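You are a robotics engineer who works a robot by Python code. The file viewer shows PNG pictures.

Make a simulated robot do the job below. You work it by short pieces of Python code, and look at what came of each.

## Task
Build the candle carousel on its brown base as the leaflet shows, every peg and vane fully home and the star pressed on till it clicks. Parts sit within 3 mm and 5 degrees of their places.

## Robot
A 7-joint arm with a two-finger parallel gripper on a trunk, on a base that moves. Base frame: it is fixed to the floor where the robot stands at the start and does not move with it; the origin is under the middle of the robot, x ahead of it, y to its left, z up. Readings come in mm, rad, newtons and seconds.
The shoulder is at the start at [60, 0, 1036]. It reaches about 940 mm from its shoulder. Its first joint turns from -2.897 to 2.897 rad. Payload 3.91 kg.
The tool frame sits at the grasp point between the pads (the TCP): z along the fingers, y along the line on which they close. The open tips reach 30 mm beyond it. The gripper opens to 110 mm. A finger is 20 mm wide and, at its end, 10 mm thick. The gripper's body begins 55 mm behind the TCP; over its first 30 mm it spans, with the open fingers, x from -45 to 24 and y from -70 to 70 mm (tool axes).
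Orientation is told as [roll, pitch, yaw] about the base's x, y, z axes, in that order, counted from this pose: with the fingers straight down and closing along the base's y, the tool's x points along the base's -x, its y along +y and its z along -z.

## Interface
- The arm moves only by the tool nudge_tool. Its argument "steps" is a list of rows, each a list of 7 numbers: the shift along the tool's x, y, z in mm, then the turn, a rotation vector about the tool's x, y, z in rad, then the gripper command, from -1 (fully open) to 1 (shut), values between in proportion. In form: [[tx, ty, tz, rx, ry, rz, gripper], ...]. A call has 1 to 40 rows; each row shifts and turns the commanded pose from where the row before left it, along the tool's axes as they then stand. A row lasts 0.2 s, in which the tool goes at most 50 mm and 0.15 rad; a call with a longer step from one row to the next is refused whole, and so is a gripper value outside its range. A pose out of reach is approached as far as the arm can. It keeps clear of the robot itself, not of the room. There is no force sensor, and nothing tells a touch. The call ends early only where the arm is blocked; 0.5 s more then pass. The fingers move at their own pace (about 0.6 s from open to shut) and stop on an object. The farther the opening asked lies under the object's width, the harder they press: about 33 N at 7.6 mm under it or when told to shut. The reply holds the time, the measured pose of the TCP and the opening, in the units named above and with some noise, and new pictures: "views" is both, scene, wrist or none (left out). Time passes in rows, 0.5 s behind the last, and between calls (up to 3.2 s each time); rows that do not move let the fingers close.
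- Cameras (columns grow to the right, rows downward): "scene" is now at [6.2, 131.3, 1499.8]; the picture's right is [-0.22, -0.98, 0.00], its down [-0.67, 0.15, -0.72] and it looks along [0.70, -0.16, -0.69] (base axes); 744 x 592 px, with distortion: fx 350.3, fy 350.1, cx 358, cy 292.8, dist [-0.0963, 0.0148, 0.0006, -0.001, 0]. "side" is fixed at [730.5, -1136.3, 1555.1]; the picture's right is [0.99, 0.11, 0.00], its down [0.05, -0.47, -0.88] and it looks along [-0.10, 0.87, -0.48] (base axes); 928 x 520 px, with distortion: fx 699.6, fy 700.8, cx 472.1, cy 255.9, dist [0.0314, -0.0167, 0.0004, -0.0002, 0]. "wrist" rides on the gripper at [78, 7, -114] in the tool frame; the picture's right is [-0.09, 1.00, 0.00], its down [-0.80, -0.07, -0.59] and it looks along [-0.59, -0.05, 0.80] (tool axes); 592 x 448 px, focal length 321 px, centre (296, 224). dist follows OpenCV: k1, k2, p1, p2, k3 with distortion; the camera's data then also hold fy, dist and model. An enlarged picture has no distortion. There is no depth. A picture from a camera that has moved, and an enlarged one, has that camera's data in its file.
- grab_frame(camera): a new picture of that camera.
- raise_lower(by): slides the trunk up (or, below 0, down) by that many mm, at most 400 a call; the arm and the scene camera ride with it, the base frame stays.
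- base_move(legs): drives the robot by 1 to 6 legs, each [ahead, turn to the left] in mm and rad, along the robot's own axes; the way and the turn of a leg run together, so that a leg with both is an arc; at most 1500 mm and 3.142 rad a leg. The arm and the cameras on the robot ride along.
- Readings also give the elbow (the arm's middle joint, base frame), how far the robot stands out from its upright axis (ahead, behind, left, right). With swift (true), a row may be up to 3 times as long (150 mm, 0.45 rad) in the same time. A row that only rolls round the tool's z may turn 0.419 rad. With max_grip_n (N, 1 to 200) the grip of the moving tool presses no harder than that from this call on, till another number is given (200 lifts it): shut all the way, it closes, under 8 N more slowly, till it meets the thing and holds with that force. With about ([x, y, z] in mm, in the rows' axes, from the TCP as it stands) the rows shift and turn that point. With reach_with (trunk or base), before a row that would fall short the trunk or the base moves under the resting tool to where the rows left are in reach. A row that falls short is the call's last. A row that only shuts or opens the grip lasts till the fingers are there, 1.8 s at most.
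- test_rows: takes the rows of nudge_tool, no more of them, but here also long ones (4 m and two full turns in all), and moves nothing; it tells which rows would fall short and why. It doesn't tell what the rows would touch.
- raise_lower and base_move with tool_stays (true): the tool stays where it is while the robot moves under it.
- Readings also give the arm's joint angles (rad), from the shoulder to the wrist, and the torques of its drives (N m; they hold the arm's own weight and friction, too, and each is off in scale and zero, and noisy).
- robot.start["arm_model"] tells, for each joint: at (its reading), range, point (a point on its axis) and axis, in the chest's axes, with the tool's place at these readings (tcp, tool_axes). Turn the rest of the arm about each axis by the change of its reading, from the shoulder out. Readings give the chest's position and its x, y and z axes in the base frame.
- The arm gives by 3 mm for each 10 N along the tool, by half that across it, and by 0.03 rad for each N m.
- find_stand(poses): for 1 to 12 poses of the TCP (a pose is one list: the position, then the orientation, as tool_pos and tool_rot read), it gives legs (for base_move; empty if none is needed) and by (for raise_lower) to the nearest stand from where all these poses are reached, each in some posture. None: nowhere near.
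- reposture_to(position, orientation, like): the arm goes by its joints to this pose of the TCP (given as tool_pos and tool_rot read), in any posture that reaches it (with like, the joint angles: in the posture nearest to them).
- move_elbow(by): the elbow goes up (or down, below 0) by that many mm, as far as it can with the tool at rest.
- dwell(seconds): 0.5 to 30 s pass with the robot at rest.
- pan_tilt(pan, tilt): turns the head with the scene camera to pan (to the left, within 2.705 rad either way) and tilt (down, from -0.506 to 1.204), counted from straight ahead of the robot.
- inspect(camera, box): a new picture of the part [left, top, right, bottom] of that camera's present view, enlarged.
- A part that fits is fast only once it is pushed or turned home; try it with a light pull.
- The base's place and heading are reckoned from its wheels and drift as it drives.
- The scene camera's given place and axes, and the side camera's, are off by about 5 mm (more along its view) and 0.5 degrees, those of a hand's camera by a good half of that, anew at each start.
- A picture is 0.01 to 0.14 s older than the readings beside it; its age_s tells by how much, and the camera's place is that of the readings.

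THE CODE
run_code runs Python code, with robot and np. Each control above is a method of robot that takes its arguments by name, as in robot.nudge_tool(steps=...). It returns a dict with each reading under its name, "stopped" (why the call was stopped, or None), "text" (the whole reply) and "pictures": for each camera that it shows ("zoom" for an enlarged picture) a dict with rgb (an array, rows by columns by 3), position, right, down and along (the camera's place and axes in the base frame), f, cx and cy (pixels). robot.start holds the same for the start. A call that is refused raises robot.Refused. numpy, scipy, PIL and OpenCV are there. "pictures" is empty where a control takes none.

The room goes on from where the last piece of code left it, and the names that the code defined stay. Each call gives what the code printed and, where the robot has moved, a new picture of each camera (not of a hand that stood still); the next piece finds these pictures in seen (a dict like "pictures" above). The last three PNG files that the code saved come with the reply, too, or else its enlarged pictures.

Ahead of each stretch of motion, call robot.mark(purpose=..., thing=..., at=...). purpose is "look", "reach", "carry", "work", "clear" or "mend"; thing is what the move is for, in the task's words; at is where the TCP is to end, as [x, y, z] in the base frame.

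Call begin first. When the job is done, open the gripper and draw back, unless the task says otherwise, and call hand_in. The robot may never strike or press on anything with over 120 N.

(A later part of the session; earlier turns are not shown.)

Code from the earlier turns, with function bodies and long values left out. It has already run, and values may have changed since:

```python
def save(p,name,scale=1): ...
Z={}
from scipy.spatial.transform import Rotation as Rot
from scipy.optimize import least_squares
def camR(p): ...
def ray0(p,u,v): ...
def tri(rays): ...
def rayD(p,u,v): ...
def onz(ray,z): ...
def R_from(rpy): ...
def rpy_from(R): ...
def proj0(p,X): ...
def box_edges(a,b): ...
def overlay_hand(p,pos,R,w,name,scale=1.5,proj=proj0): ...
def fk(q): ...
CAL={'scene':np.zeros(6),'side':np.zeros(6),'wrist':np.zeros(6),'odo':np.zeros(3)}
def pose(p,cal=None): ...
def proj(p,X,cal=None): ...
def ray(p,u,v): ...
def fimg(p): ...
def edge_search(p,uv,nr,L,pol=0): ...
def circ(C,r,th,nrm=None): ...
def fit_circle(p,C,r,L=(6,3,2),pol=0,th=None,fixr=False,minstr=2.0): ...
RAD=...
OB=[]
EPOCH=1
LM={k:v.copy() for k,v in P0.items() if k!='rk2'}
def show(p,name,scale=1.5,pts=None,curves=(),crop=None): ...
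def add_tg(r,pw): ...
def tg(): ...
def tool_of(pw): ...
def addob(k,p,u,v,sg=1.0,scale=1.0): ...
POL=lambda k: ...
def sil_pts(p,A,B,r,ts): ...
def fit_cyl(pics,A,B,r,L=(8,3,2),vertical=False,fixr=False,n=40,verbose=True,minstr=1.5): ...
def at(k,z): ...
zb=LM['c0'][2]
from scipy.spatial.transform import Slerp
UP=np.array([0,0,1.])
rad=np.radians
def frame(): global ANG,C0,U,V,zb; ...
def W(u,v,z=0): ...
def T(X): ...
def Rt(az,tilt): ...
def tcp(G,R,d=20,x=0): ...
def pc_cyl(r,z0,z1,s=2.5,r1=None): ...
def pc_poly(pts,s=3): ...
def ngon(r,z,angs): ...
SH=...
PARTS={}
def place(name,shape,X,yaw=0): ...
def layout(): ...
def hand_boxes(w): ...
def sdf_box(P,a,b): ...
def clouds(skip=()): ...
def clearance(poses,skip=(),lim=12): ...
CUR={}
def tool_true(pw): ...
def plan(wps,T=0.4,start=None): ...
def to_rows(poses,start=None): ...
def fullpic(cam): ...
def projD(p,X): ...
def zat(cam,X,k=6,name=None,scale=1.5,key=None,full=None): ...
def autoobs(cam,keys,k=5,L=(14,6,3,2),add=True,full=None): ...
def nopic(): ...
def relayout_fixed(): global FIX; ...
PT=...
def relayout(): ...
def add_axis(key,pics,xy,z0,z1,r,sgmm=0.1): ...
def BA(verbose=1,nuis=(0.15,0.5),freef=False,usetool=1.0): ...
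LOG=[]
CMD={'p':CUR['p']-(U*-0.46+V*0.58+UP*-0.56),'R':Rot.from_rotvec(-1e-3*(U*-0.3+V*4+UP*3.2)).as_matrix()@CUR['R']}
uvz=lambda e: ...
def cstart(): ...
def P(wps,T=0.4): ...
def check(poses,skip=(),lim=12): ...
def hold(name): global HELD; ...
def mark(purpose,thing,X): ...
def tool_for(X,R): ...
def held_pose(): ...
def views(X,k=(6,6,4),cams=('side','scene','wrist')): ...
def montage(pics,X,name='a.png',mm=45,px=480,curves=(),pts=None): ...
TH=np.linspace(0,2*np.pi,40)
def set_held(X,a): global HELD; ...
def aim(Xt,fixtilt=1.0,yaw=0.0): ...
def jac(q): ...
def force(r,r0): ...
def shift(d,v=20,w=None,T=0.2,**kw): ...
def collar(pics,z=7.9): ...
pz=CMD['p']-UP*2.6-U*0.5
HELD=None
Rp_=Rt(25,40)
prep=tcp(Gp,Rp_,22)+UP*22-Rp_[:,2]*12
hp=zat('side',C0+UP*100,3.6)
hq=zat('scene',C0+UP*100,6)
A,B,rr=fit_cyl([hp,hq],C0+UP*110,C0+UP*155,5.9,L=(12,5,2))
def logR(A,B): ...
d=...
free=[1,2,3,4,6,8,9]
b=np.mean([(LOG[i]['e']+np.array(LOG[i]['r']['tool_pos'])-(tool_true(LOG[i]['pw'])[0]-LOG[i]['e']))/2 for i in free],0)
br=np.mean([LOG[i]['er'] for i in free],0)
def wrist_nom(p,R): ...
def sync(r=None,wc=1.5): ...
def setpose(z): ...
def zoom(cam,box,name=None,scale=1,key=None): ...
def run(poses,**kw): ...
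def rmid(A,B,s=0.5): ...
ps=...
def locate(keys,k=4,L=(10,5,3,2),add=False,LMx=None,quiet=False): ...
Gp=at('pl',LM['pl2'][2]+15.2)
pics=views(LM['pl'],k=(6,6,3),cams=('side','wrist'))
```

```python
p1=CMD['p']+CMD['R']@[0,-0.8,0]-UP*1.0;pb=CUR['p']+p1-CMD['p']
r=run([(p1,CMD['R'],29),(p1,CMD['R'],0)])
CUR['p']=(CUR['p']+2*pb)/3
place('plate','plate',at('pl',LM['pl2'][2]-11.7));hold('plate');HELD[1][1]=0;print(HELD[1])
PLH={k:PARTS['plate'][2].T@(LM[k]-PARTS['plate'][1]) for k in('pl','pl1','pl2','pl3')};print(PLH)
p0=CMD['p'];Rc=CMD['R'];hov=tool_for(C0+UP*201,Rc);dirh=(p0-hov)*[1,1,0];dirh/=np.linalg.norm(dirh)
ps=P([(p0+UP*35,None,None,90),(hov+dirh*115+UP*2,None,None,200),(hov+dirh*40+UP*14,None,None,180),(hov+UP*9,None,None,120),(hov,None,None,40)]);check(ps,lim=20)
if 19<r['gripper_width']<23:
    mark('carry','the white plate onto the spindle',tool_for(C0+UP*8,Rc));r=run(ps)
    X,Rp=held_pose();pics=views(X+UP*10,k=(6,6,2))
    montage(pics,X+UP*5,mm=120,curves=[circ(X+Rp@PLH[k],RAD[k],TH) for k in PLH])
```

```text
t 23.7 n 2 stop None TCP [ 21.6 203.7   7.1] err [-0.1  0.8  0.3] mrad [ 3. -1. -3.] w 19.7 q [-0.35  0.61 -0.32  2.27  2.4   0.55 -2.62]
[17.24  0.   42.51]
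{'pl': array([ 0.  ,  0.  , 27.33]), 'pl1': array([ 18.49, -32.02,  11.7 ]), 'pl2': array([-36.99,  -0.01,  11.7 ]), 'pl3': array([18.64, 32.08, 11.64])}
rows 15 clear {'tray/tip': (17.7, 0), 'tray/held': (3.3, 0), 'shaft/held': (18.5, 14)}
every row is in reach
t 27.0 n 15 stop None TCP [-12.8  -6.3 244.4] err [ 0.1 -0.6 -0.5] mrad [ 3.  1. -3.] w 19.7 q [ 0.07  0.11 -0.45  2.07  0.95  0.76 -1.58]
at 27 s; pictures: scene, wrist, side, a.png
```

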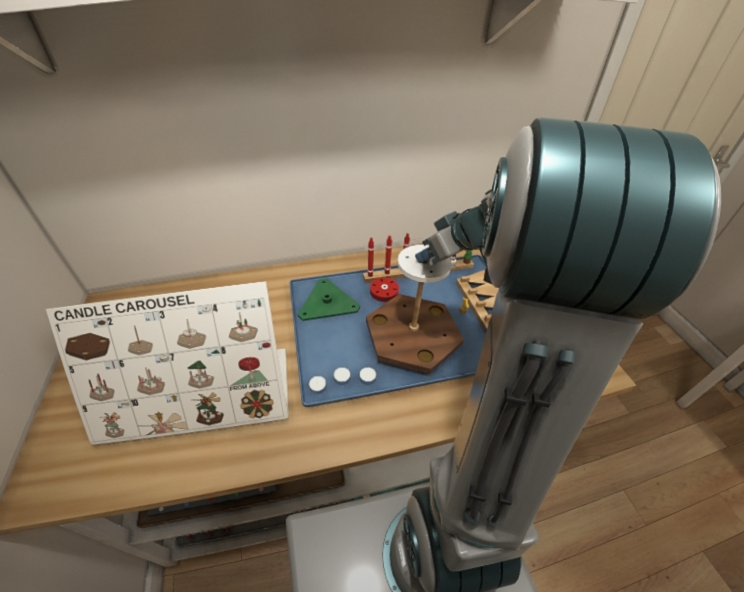

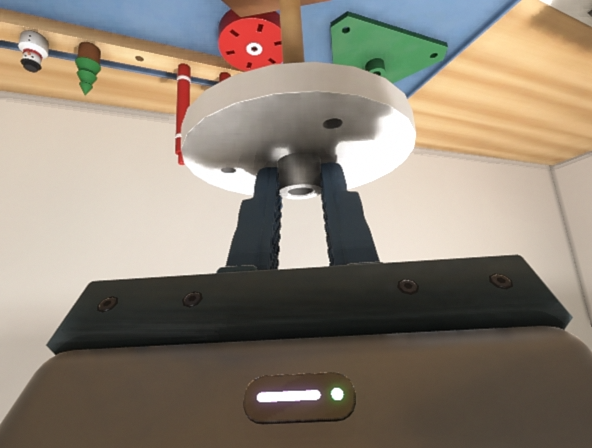

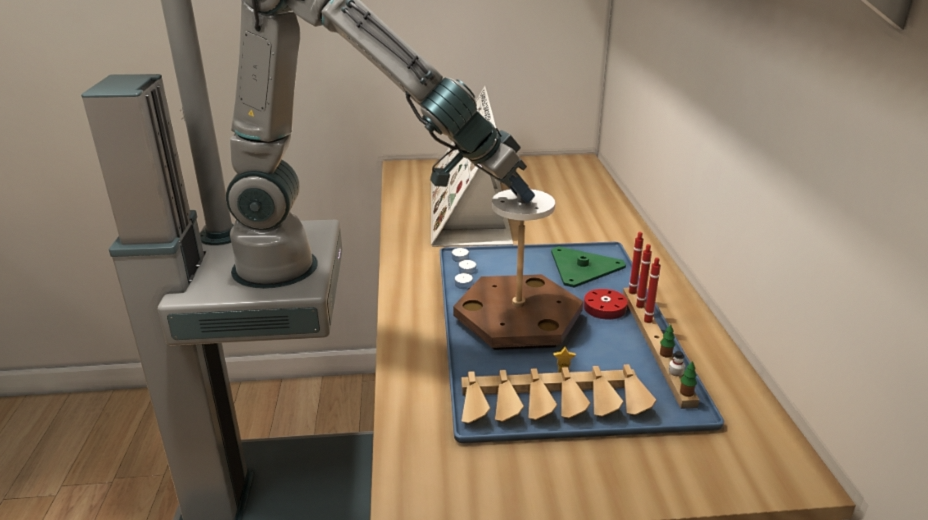

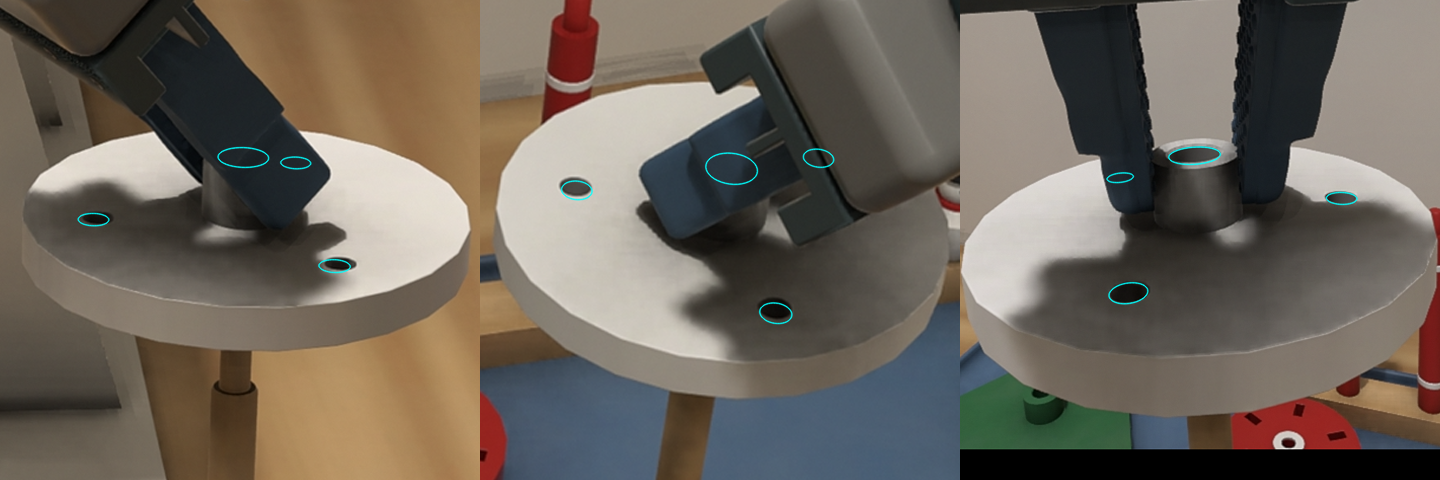

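```python
def fit_part(pics,model,X,Rp,L=(8,4,2),prior=(2,2,2,8,8,15),radii=None,verbose=True):
    radii=radii or RAD;obs=[]
    for p in pics:
        if p is None: continue
        for k,m in model.items():
            C=X+Rp@m;uv=proj(p,circ(C,radii[k],TH));H,Wd=p['rgb'].shape[:2]
            if uv.min()<6 or uv[:,0].max()>Wd-6 or uv[:,1].max()>H-6: continue
            f=fit_circle(p,C,radii[k],L=L,pol=POL(k),minstr=1.0)
            if f is not None and f['inl']>0.7 and abs(f['r']-radii[k])<0.3 and f['mad']<0.35: obs.append((k,p,f['uv'],0.35))
    def mk(x): return X+x[:3],Rot.from_rotvec(x[3:]*1e-3).as_matrix()@Rp
    def res(x):
        Y,Q=mk(x);return np.concatenate([x/prior]+[(proj(p,Y+Q@model[k])[0]-uv)/sg for k,p,uv,sg in obs])
    so=least_squares(res,np.zeros(6),loss='soft_l1',f_scale=2);Y,Q=mk(so.x)
    if verbose: print('part',[(p['cam'][:2],k) for k,p,_,_ in obs],T(Y),'axis',uvz(Q[:,2])[:2]*1e3,'yaw',round(np.degrees(np.arctan2(Q[:,0]@V,Q[:,0]@U)),2),'maxres',abs(so.fun[6:]).max().round(1) if obs else None,'sd',np.sqrt(np.diag(np.linalg.inv(so.jac.T@so.jac))))
    return Y,Q
X,Rp=held_pose();print('hand says',T(X),uvz(Rp[:,2])[:2]*1e3)
Y,Q=fit_part(pics[:2],{k:PLH[k] for k in('pl1','pl2','pl3')},X,Rp)
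sp=[zat('side',C0+UP*130),zat('scene',C0+UP*130)]
A,B,rr=fit_cyl(sp,C0+UP*60,C0+UP*135,5.9);print(T(A),T(B))
pw=zoom('wrist',[230,0,360,98]);A1,B1,rr=fit_cyl([pw],C0+UP*110,C0+UP*155,5.9,fixr=True,L=(14,6,2));print('wrist view',(A1-C0)@CUR['R'][:,1],(B1-C0)@CUR['R'][:,1],'plate',(X-C0)@CUR['R'][:,1],(Y-C0)@CUR['R'][:,1])
nopic()
```

```text
hand says [  0.02  -0.28 200.72] [1.26 0.46]
part [('si', 'pl1'), ('si', 'pl2'), ('sc', 'pl2'), ('sc', 'pl3')] [  1.22  -0.29 201.19] axis [2.12 2.74] yaw 0.29 maxres 0.5 sd [0.09 0.14 0.08 4.17 2.19 3.29]
  cyl [702.93  -1.24 902.21] [702.96  -1.34 977.21] d=11.86 [('side', 0.1, 0.12, 80), ('scene', -0.19, 0.21, 80)]
[ 0.18  0.32 60.  ] [  0.2    0.21 135.  ]
  cyl [700.99  -2.36 952.21] [701.57  -1.93 997.21] d=11.80 [('wrist', 0.01, 0.1, 71)]
wrist view 0.679161631630985 0.8061248486857933 plate 0.20828727817459525 -0.3106922608943252
at 27 s; pictures: n.png
```

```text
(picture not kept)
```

```python
d=U*-0.95+V*0.4
r=run(P([(CMD['p']+d-UP*4,None,None,20),(CMD['p']+d-UP*35.5,None,None,50)],T=0.3))
X,Rp=held_pose();pics=[zat('side',X-UP*15),zat('scene',X-UP*15)]
Y,Q=fit_part(pics,{k:PLH[k] for k in('pl1','pl2','pl3')},X+U,Rp)
A,B,rr=fit_cyl([zat('side',C0+UP*90),zat('scene',C0+UP*90)],C0+UP*45,C0+UP*100,5.9);print(T(A),T(B))
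pw=zoom('wrist',[230,0,360,98]);A1,B1,rr=fit_cyl([pw],C0+UP*70,C0+UP*120,5.9,fixr=True,L=(14,6,2));print('wrist view',(A1-C0)@CUR['R'][:,1],(B1-C0)@CUR['R'][:,1],'plate',(X-C0)@CUR['R'][:,1])
nopic()
```

```text
t 28.6 n 6 stop None TCP [-14.1  -5.1 208.8] err [-0.6  0.8 -0.6] mrad [ 2.  1. -3.] w 19.7 q [ 0.1   0.16 -0.43  2.13  1.07  0.71 -1.73]
part [('si', 'pl1'), ('si', 'pl2'), ('sc', 'pl2'), ('sc', 'pl3')] [ -0.74   0.29 165.19] axis [3.42 4.46] yaw 0.27 maxres 0.5 sd [0.09 0.14 0.08 4.41 2.32 3.25]
  cyl [702.78  -1.35 887.21] [703.07  -1.44 942.21] d=11.91 [('side', 0.24, 0.24, 79), ('scene', -0.23, 0.23, 80)]
[ 0.01  0.24 45.  ] [  0.28   0.1  100.  ]
  cyl [700.09  -2.86 912.21] [702.14  -1.48 962.21] d=11.80 [('wrist', 0.01, 0.2, 62)]
wrist view 0.6805457609572028 0.7108927348219454 plate 1.6667197540767498
at 29 s; pictures: scene, wrist, side, n.png
```

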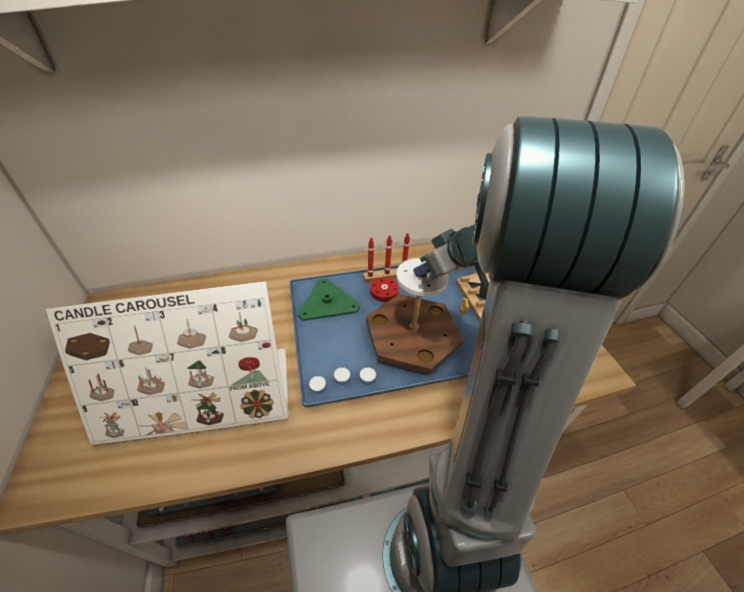

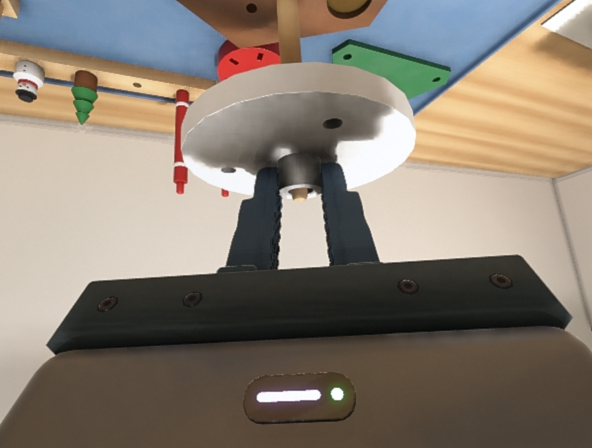

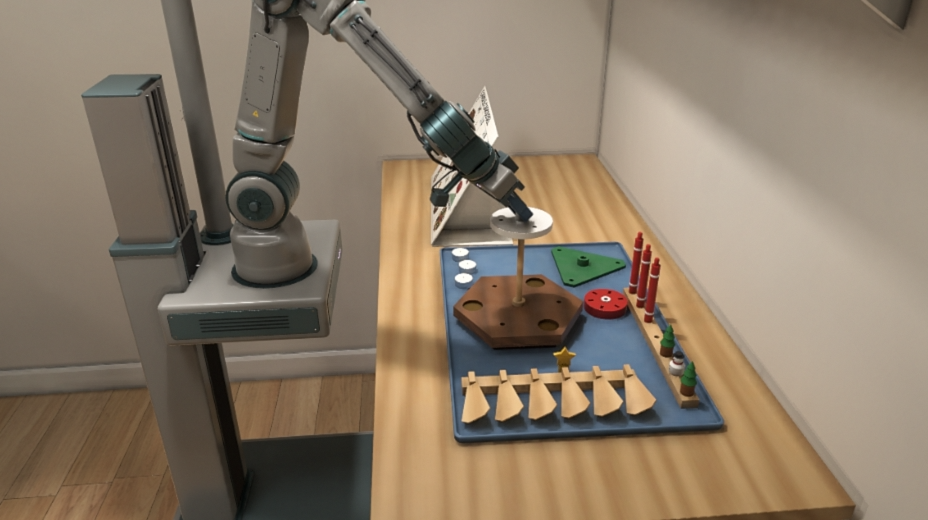

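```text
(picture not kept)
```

```python
r0=CUR['r'];d=U*0.85-V*0.45
r=run(P([(CMD['p']+d-UP*1,None,None,8),(CMD['p']+d-UP*9,None,None,20)],T=0.2));print('F',force(r,r0))
def platez():
    X,Rp=held_pose();pics=[zat('side',X+UP*5),zat('scene',X+UP*5)]
    return fit_part(pics,{k:PLH[k] for k in('pl1','pl2','pl3')},X+U*0.5,Rp)
Y,Q=platez()
if Y[2]-zb<158:
    r=run(P([(CMD['p']-UP*60,None,None,60)],T=0.3));Y,Q=platez()
nopic()
```

```text
t 29.9 n 4 stop None TCP [-13.   -5.8 200.8] err [-0.1  0.5  1.3] mrad [ 4.  3. -2.] w 19.7 q [ 0.11  0.17 -0.43  2.14  1.1   0.71 -1.76]
F [ 0.3  0.2 -0. ]
part [('si', 'pl1'), ('si', 'pl2'), ('sc', 'pl2'), ('sc', 'pl3')] [ -0.03   0.47 157.58] axis [3.51 4.5 ] yaw 0.33 maxres 0.7 sd [0.09 0.14 0.09 4.53 2.36 3.3 ]
t 31.6 n 7 stop None TCP [-12.9  -6.  140.1] err [-0.   0.1 -0.1] mrad [ 4.  2. -3.] w 19.7 q [ 0.16  0.29 -0.38  2.2   1.34  0.67 -2.04]
part [('si', 'pl1'), ('si', 'pl2'), ('sc', 'pl2'), ('sc', 'pl3')] [ 0.27 -0.24 96.52] axis [3.49 1.91] yaw 0.3 maxres 0.2 sd [0.09 0.15 0.09 4.84 2.44 3.31]
at 32 s; pictures: scene, wrist, side, n.png
```

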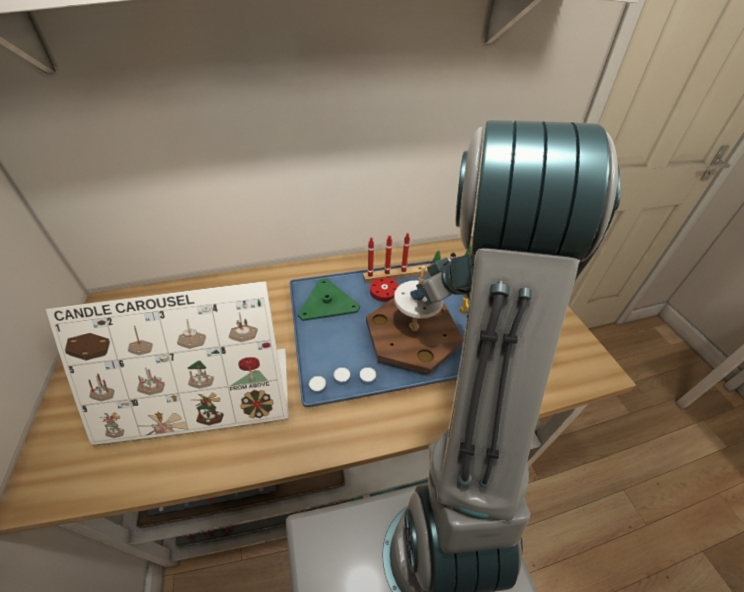

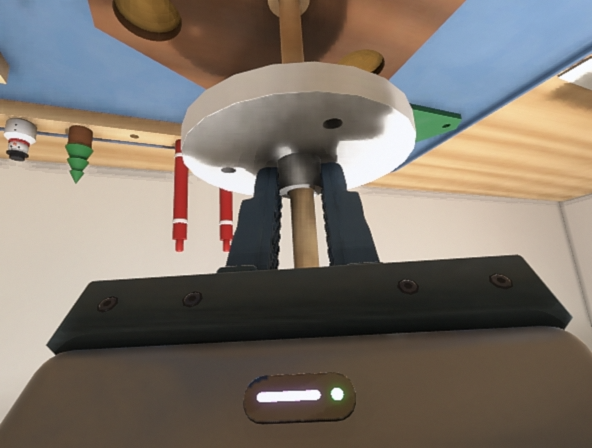

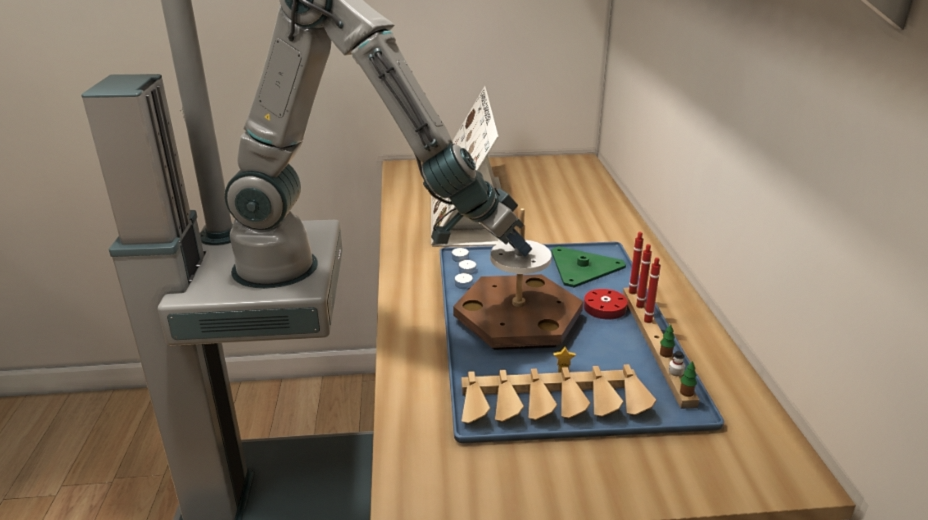

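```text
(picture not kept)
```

```python
r=run(P([(CMD['p']-UP*80,None,None,70),(CMD['p']-UP*89.7,None,None,25)],T=0.3));Y,Q=platez()
X,Rp=held_pose();pics=views(C0+UP*15,k=(6,6,2.2));montage(pics,C0+UP*15,mm=130)
```

```text
t 33.8 n 10 stop None TCP [-14.3  -4.7  52. ] err [-1.4  1.4  1.5] mrad [ 5.  0. -1.] w 19.7 q [ 0.19  0.51 -0.36  2.25  1.7   0.7  -2.44]
part [('si', 'pl1'), ('si', 'pl2'), ('sc', 'pl2'), ('sc', 'pl3')] [0.05 0.52 8.12] axis [2.63 1.08] yaw 0.47 maxres 0.5 sd [0.1  0.16 0.11 5.47 2.69 3.4 ]
at 34 s; pictures: scene, wrist, side, a.png
```

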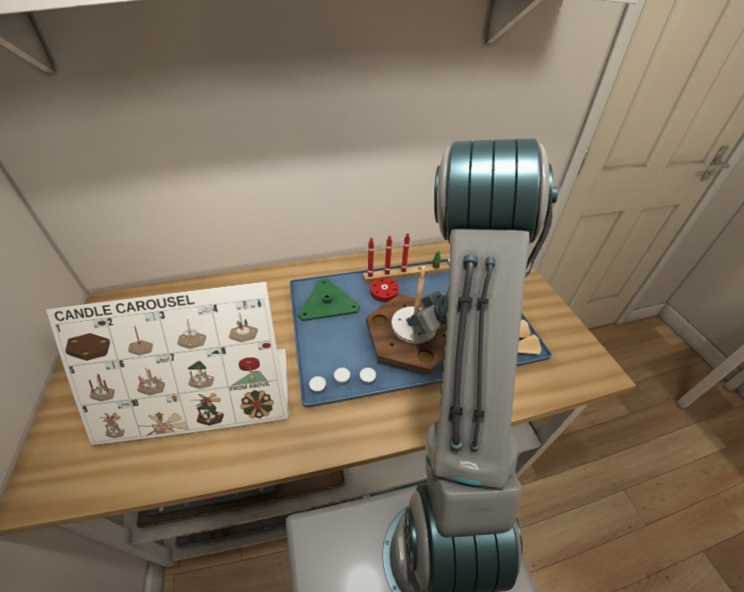

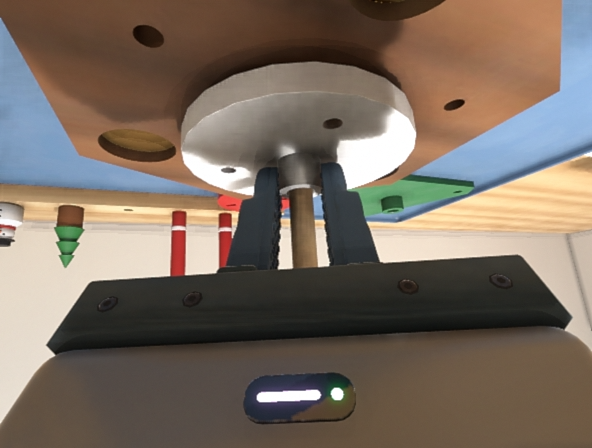

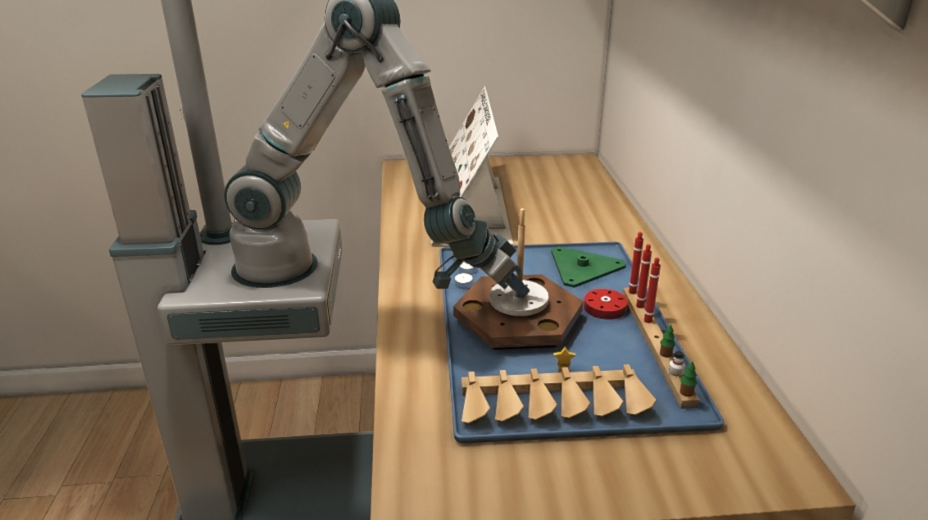

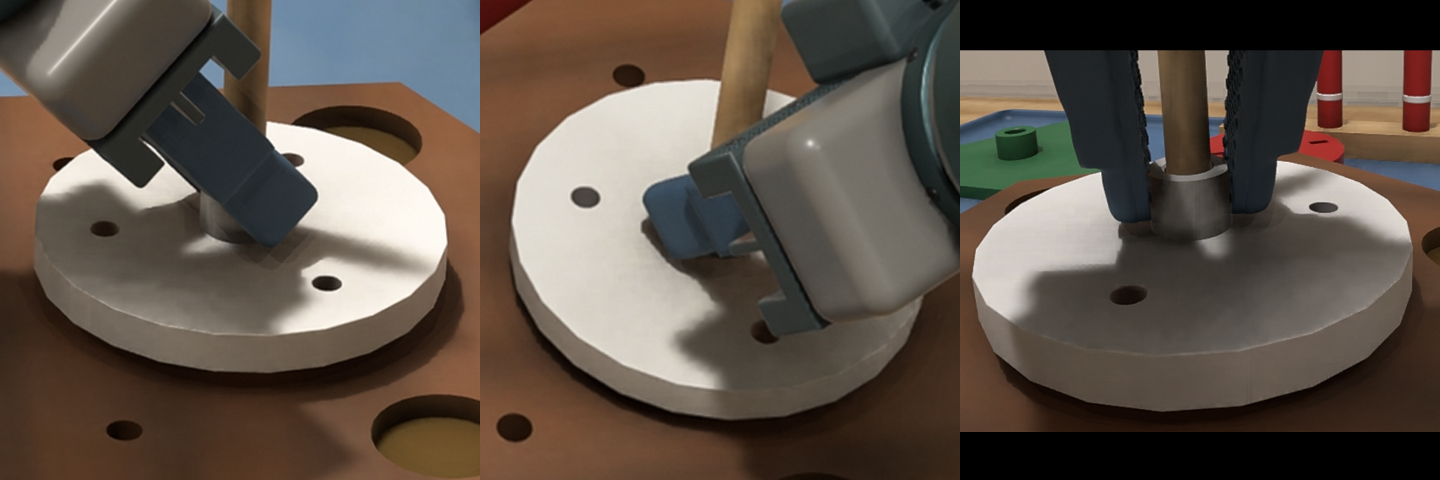

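```python
HELD=None;PT['plate']=('plate',(0,0,8),0);SH['plate']=np.vstack([pc_cyl(54,0,11.7),pc_cyl(10.8,11.7,27.3,s=1.5)])
PT['snow']=('snow',tuple(T(at('sntop',zb-18.5))),0);PT['tree1']=('tree',tuple(T(at('t1top',zb-18.5))),0);PT['tree2']=('tree',tuple(T(at('t2top',zb-18.5))),0)
for i in (1,2,3): PT['post%d'%i]=('post',tuple(T(at('Ap%d_lo'%i,zb-18.5))),0)
PT['roof']=('roof',tuple(T(at('rf',zb-35.7))),0);PT['hub']=('hub',tuple(T(at('hub',zb-35.7))),0)
relayout();print({k:np.round(v[1],1) for k,v in PT.items() if k[:4] in('snow','tree','post','roof','hub')})
SHO=np.array([217.2,27.9,1036])
def wdist(p,R): return round(float(np.linalg.norm(p-R[:,2]*205-SHO)))
ZP=19.7
for az,tl in [(-65,27),(-70,25),(-70,28),(-75,28),(-80,30)]:
    R=Rt(az,tl);h=2.5+6*np.cos(rad(tl))+10*np.sin(rad(tl))
    a=tcp(PARTS['snow'][1]+UP*h,R,24);b=tcp(W(18.5,32.1,ZP+h),R,24)
    print(az,tl,'pick',wdist(a,R),clearance([(a,R,35)],skip=('snow','rack'),lim=15),'place',wdist(b,R),clearance([(b,R,32)],lim=15))
for az,tl,(u,v) in [(90,32,(18.5,-32.1)),(100,32,(18.5,-32.1)),(10,32,(-37,0)),(20,32,(-37,0))]:
    R=Rt(az,tl);h=2.5+6*np.cos(rad(tl))+10*np.sin(rad(tl));b=tcp(W(u,v,ZP+h),R,24);print(az,tl,wdist(b,R),clearance([(b,R,33)],lim=15))
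for n in('tree1','tree2'):
  for az in(-15,0,15):
    R=Rt(az,32);a=tcp(PARTS[n][1]+UP*h,R,24);print(n,az,wdist(a,R),clearance([(a,R,35)],skip=(n,'rack'),lim=15))
# facing of the snowman, from its nose and buttons
nose=tri([ray(Z['w3_figs'],465/1.6,385/1.6),ray(Z['d_rack2'],820/1.5,353/1.5),ray(Z['s1_rack'],882/1.5,490/1.5)]);print(T(nose[0])-PT['snow'][1],nose[1])
bt=tri([ray(Z['w3_figs'],454/1.6,297/1.6),ray(Z['d_rack2'],794/1.5,407/1.5),ray(Z['s1_rack'],878.5/1.5,527/1.5)]);print(T(bt[0])-PT['snow'][1],bt[1])
```

```text
{'post1': array([239.1,  55.1, -18.5]), 'post2': array([238.9,   3.2, -18.5]), 'post3': array([238.9, -48.8, -18.5]), 'tree1': array([ 239.3, -152.6,  -18.5]), 'snow': array([ 239.1, -204.7,  -18.5]), 'tree2': array([ 239.2, -256.6,  -18.5]), 'roof': array([169.1, 195. , -35.7]), 'hub': array([177.2,  27.6, -35.7])}
-65 27 pick 705 {'tree1/fing': (7.3, 0), 'tree1/body': (13.6, 0)} place 449 {'shaft/tip': (5.0, 0), 'shaft/fing': (14.4, 0), 'plate/tip': (0.4, 0)}
-70 25 pick 717 {'tree1/fing': (11.0, 0), 'tree1/body': (13.4, 0)} place 460 {'shaft/tip': (6.6, 0), 'shaft/box': (14.7, 0), 'plate/tip': (1.8, 0)}
-70 28 pick 710 {'tree1/fing': (7.7, 0), 'tree1/body': (12.5, 0)} place 456 {'shaft/tip': (6.6, 0), 'plate/tip': (1.8, 0)}
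-75 28 pick 717 {'post3/cam': (9.0, 0), 'tree1/fing': (9.7, 0), 'tree1/body': (11.9, 0)} place 465 {'shaft/tip': (8.7, 0), 'plate/tip': (2.5, 0)}
-80 30 pick 722 {'post3/cam': (-4.2, 0), 'post3/brk': (11.3, 0), 'tree1/fing': (11.1, 0), 'tree1/body': (10.9, 0)} place 473 {'shaft/tip': (10.9, 0), 'plate/tip': (2.5, 0)}
90 32 562 {'shaft/tip': (14.7, 0), 'plate/tip': (2.5, 0)}
100 32 579 {'plate/tip': (2.5, 0)}
10 32 346 {'plate/tip': (2.5, 0)}
20 32 360 {'plate/tip': (2.5, 0)}
tree1 -15 640 {'snow/tip': (10.3, 0), 'snow/fing': (13.9, 0)}
tree1 0 649 {'snow/tip': (11.9, 0), 'snow/fing': (10.7, 0)}
tree1 15 666 {'snow/tip': (10.1, 0), 'snow/fing': (7.9, 0)}
tree2 -15 686 {'snow/tip': (9.8, 0), 'snow/fing': (7.8, 0)}
tree2 0 699 {'snow/tip': (11.7, 0), 'snow/fing': (10.5, 0)}
tree2 15 720 {'snow/tip': (10.0, 0), 'snow/fing': (13.7, 0)}
[-8.97  0.05 27.59] [np.float64(0.38282684980522186), np.float64(0.14983933659434545), np.float64(0.25514647122137285)]
[-12.5    0.03  14.03] [np.float64(0.38173487731986055), np.float64(0.28013052806440725), np.float64(0.12972027581779236)]
at 34 s; pictures: none, as the robot has not moved
```

```python
SH.update(shaft=np.vstack([pc_cyl(12,0,8),pc_cyl(6,8,164),pc_cyl(4,164,196.5)]),post=np.vstack([pc_cyl(8.3,0,120),pc_cyl(4.4,120,134)]),
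  tree=np.vstack([pc_cyl(11,0,20),pc_cyl(12.9,20,62,r1=0.5),pc_cyl(10.3,34,35)]),plate=np.vstack([pc_cyl(55,0,12),pc_cyl(11,12,28,s=1.5)]))
ZR=-18.7;ZP=20.0
for k in('snow','tree1','tree2','post1','post2','post3'): PT[k]=(PT[k][0],(PT[k][1][0],PT[k][1][1],ZR),0)
relayout()
def hgt(tl,c=2.8,d=24): return c+(30-d)*np.cos(rad(tl))+10*np.sin(rad(tl))
def back(R): b=-R[:,2]*[1,1,0];return b/np.linalg.norm(b)
Rg=Rt(5,32);Gg=PARTS['tree1'][1]+UP*hgt(32);pg=tcp(Gg,Rg,24)
p0=CMD['p'];Rc=CMD['R'];q1=p0+back(Rc)*34+UP*24
ps=[(p0,Rc,35)]+plan([(q1,None,36,120),(W(-15,-85,95),rmid(Rc,Rg,0.4),36,200),(pg-Rg[:,2]*62+UP*8,Rg,36,220),(pg-Rg[:,2]*25,Rg,36,150),(pg,Rg,36,70)],start=(p0,Rc,35))
check(ps,lim=14)
```

```text
rows 15 clear {'shaft/tip': (11.5, 0), 'shaft/fing': (11.8, 0), 'shaft/box': (11.1, 0), 'plate/tip': (1.5, 0), 'tree1/tip': (5.1, 13), 'snow/tip': (11.2, 14), 'snow/fing': (9.9, 14), 'tree1/fing': (8.0, 14), 'rack/tip': (2.6, 14)}
every row is in reach
at 34 s; pictures: scene, wrist, side
```

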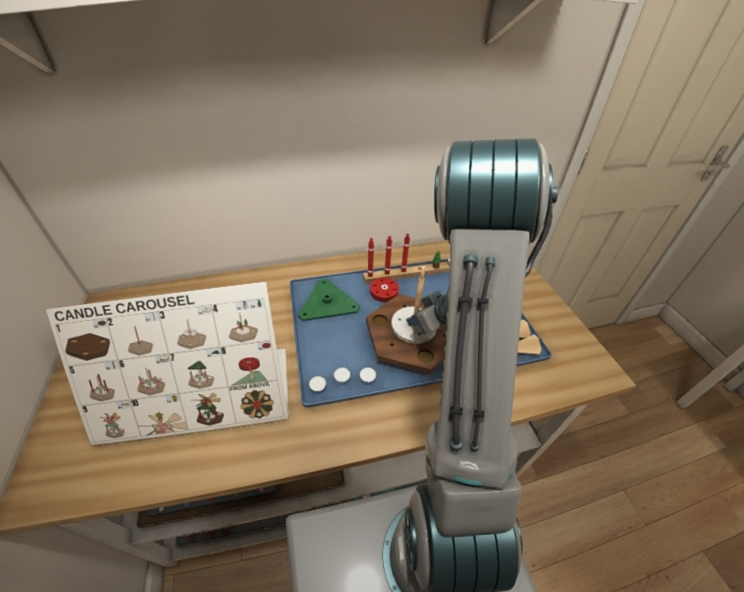

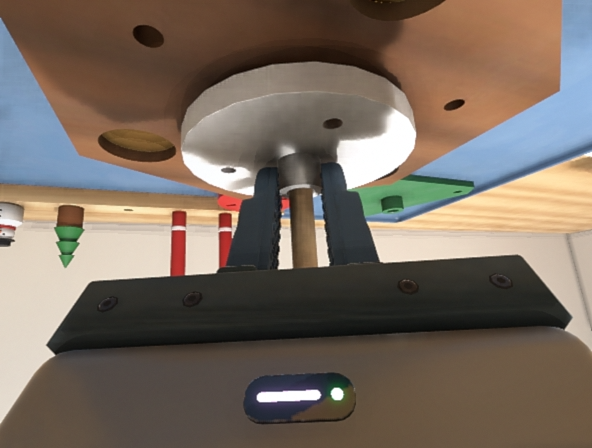

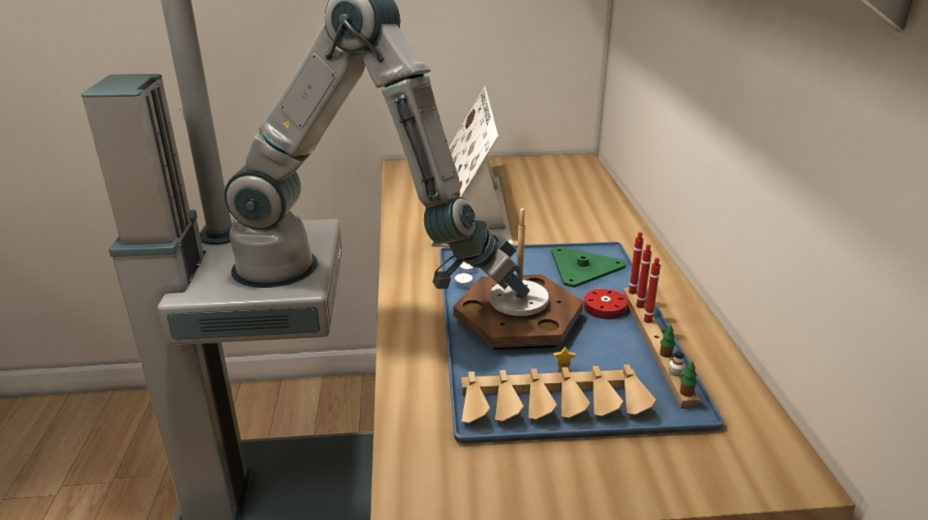

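```python
def safe(poses,skip=(),minc=1.0,lim=9,allow=()):
    c=clearance(poses,skip,lim);t=robot.test_rows(steps=to_rows(poses,(CMD['p'],CMD['R'])))['text']
    print('clear',c,'|',t)
    return t.startswith('every row is in reach') and all(v[0]>=minc for k,v in c.items() if k not in allow)
def release(w,wps,thing):
    global HELD
    HELD=None;p0,Rc=CMD['p'],CMD['R']
    mark('clear',thing,wps[-1][0])
    return run([(p0,Rc,w)]+plan(wps,start=(p0,Rc,w),T=0.3))
r=release(35,[(q1,None,36,130)],'the white plate')
def plate_now(X=None,Q=None):
    s,X0,Q0=PARTS['plate'];pics=[zat('side',C0+UP*20),zat('scene',C0+UP*20)]
    Y,Q=fit_part(pics,{k:PLH[k] for k in('pl1','pl2','pl3')},X0,Q0,prior=(1,1,1,6,6,30))
    PT['plate']=('plate',tuple(T(Y)),np.degrees(np.arctan2(Q[:,0]@V,Q[:,0]@U)));relayout()
    global HOLES
    HOLES={k:Y+Q@PLH[k] for k in('pl1','pl2','pl3')};return Y,Q
plate_now()
ps=P([(W(-15,-85,95),rmid(Rc,Rg,0.4),36,200),(pg-Rg[:,2]*62+UP*8,Rg,36,220),(pg-Rg[:,2]*25,Rg,36,150),(pg,Rg,36,70)])
if safe(ps):
    mark('reach','the first tree (step 4)',pg);r=run(ps)
    plate_now()
    Xp=PARTS['tree1'][1];pics=views(Xp+UP*15,k=(6,6,3.2))
    A,B,rr=fit_cyl([pics[2]],Xp+UP*3,Xp+UP*14,11,fixr=True,vertical=True,L=(14,5,2));print('in tool',(A+UP*10-CUR['p'])@CUR['R'])
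    montage(pics,Xp+UP*22,mm=80)
```

```text
t 35.4 n 4 stop None TCP [-44.  -20.6  74.1] err [-0.6 -0.4 -0.7] mrad [ 1. -2. -2.] w 35.7 q [ 0.23  0.42 -0.4   2.31  1.6   0.72 -2.41]
part [('si', 'pl1'), ('si', 'pl2'), ('si', 'pl3'), ('sc', 'pl1'), ('sc', 'pl2'), ('sc', 'pl3')] [-0.04  0.55  8.15] axis [ 1.91 -0.29] yaw 0.56 maxres 0.8 sd [0.06 0.08 0.07 2.32 2.37 1.8 ]
clear {'tree1/tip': (5.1, 10), 'tree1/fing': (8.0, 12), 'rack/tip': (2.6, 12)} | every row is in reach
t 38.5 n 13 stop None TCP [ 224.4 -152.9   13.7] err [-2.2  0.8 -1.2] mrad [ 1.  2. -1.] w 35.7 q [ 0.18  1.1  -0.54  1.16  1.19  0.74 -1.24]
part [('si', 'pl1'), ('si', 'pl2'), ('si', 'pl3'), ('sc', 'pl3')] [-0.08  0.46  8.13] axis [ 0.43 -1.11] yaw 0.57 maxres 0.1 sd [0.07 0.14 0.1  2.48 2.77 2.27]
  cyl [ 965.76 -108.3   826.51] [ 965.76 -108.3   837.51] d=22.00 [('wrist', -0.01, 0.12, 80)]
in tool [-2.05 -1.47 24.08]
at 38 s; pictures: scene, wrist, side, a.png
```

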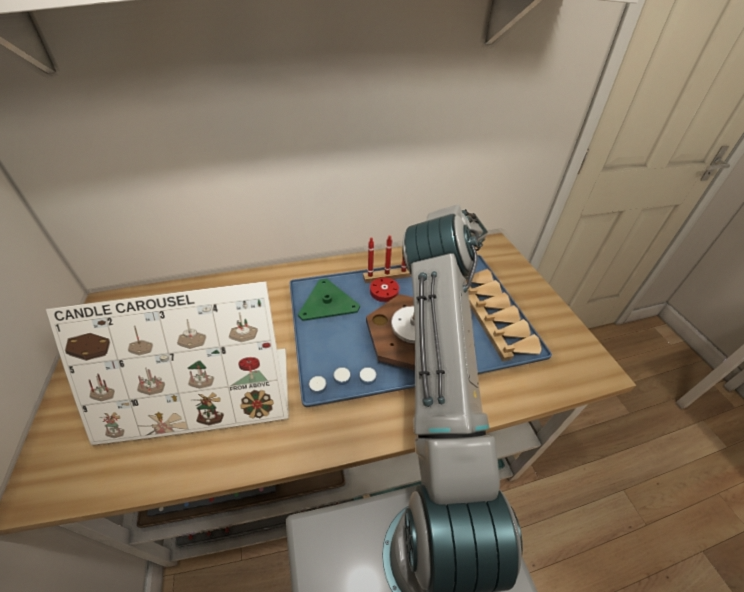

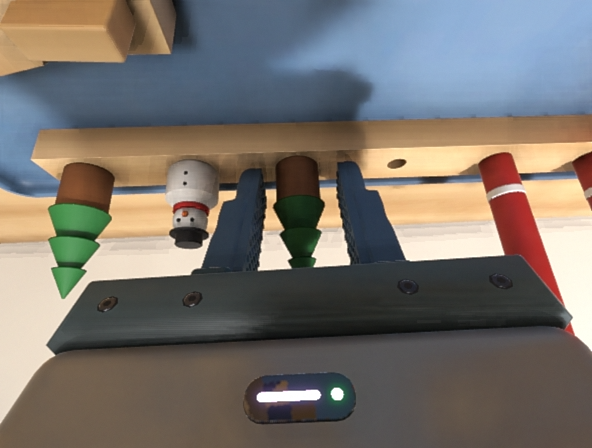

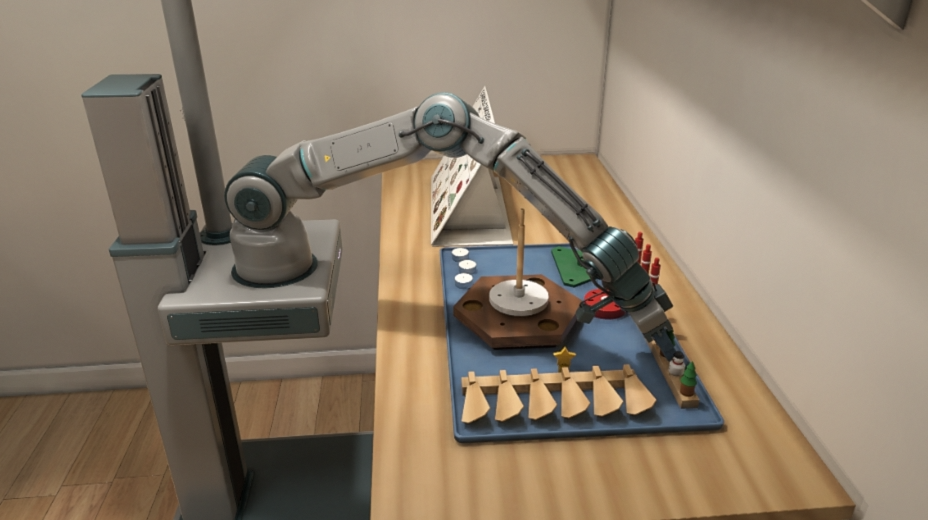

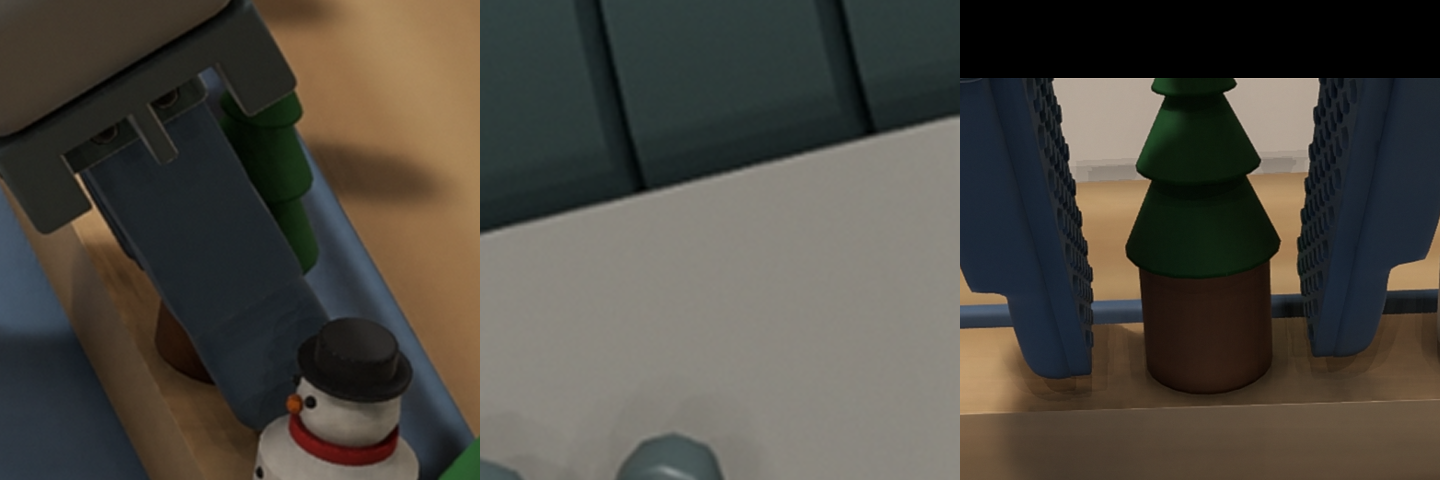

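```python
def grip(name,dy,dz=0,w0=None,dx=0,**kw):
    d=CMD['R']@[0,dy,0]+UP*dz-back(CMD['R'])*dx if abs(CMD['R'][2,2])<0.995 else CMD['R']@[dx,dy,0]+UP*dz
    p1=CMD['p']+d;pb=CUR['p']+d
    r=run([(p1,CMD['R'],w0 or CUR['w']-3.2),(p1,CMD['R'],0)],**kw)
    CUR['p']=(CUR['p']+pb)/2;hold(name);HELD[1][1]=0;return r
r=grip('tree1',-1.45,dz=0.3,dx=0.5)
pw=zat('wrist',Xp+UP*15,3.2);A,B,rr=fit_cyl([pw],Xp+UP*3,Xp+UP*14,11,fixr=True,L=(14,5,2));print('in tool',(A-CUR['p'])@CUR['R'],(B-CUR['p'])@CUR['R'],HELD[1])
montage([zat('side',Xp+UP*15),pw],Xp+UP*22,mm=80)
```

```text
t 39.6 n 2 stop None TCP [ 225.2 -154.4   14.5] err [-2.1  0.7 -0.6] mrad [4. 2. 1.] w 23.9 q [ 0.18  1.09 -0.54  1.15  1.19  0.75 -1.24]
  cyl [ 966.87 -108.68  826.51] [ 966.73 -108.43  837.51] d=22.00 [('wrist', -0.0, 0.06, 80)]
in tool [ 3.22 -0.75 33.26] [-2.55 -0.43 23.89] [ 5.27  0.   35.52]
at 40 s; pictures: scene, wrist, side, a.png
```

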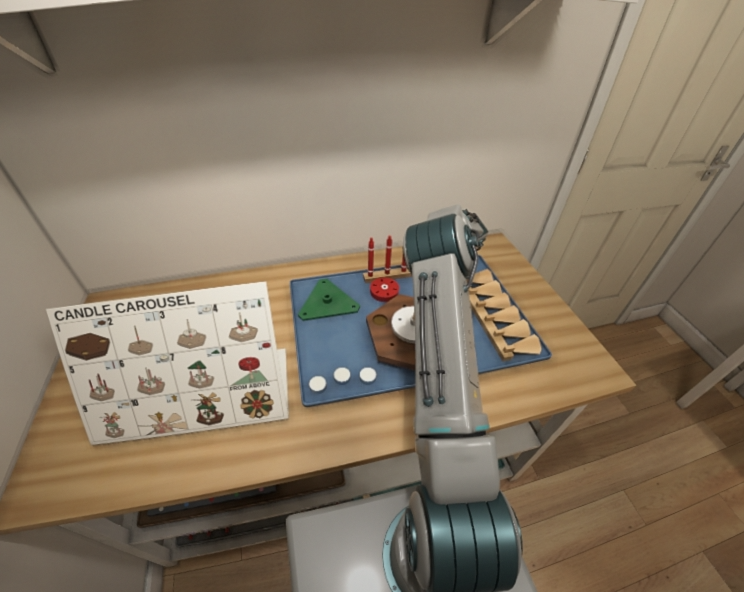

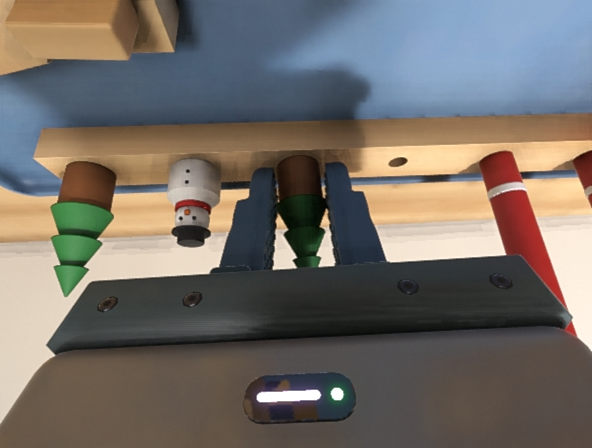

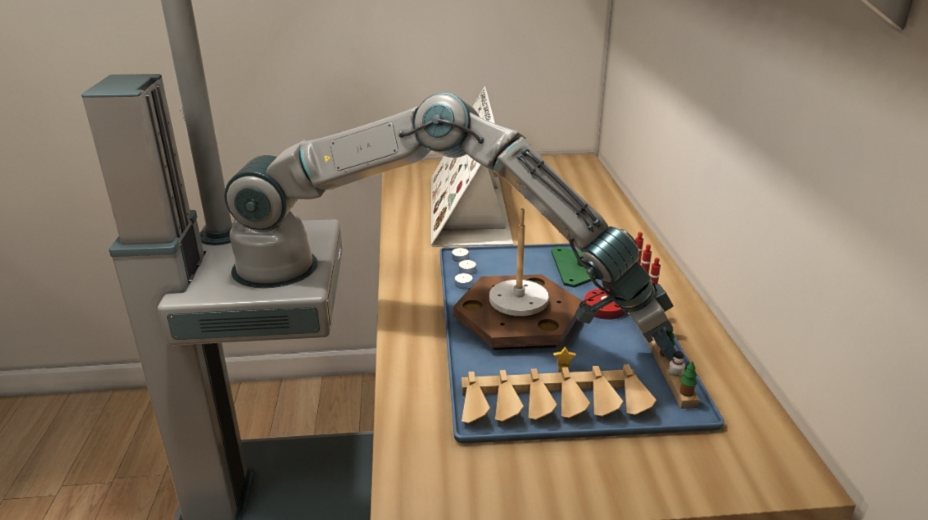

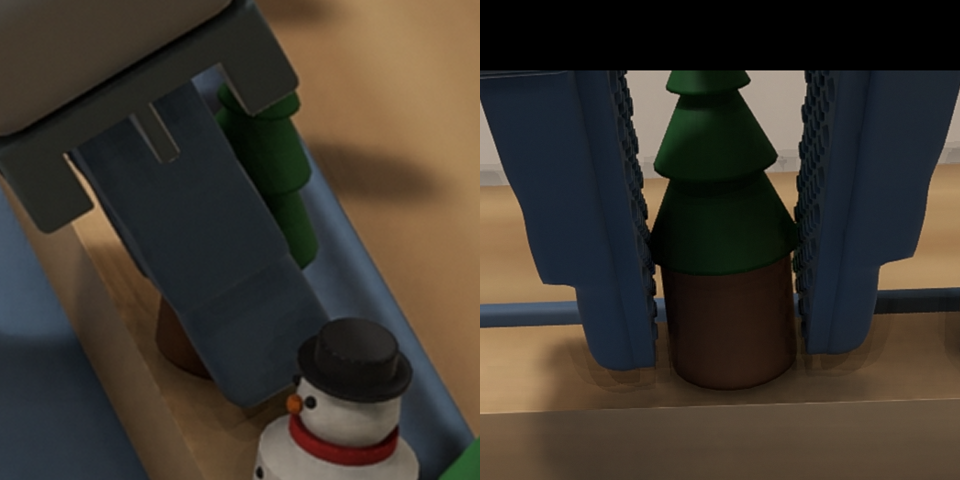

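```python
p0=CMD['p'];Rc=CMD['R'];H=HOLES['pl2'];Rd=Rt(5,32);hov=tool_for(H+UP*15,Rd)
ps=P([(p0+UP*20,None,None,45),(p0+UP*62-U*25,None,None,140),(hov-V*75+U*20+UP*16,Rd,None,220),(hov-V*15-U*6+UP*12,Rd,None,150),(hov+UP*7,Rd,None,100),(hov,Rd,None,40)])
if safe(ps,allow=('rack/held','rack/tip')):
    mark('carry','the first tree into the near hole of the plate',tool_for(H,Rd));r=run(ps)
    X,Rp=held_pose();pics=views(X+UP*15,k=(6,6,3))
    montage(pics,X+UP*15,mm=90,curves=[circ(H,3.85,TH),circ(X,11,TH),np.array([X-Rp[:,2]*10,X+Rp[:,2]*62])])
```

```text
clear {'rack/tip': (5.1, 0), 'rack/held': (3.0, 0)} | every row is in reach
t 43.3 n 16 stop None TCP [-51.6  -1.3  68.3] err [-0.4 -0.2  1.1] mrad [ 2.  4. -2.] w 23.9 q [ 0.04  0.35 -0.41  2.38  1.78  0.38 -2.15]
at 43 s; pictures: scene, wrist, side, a.png
```

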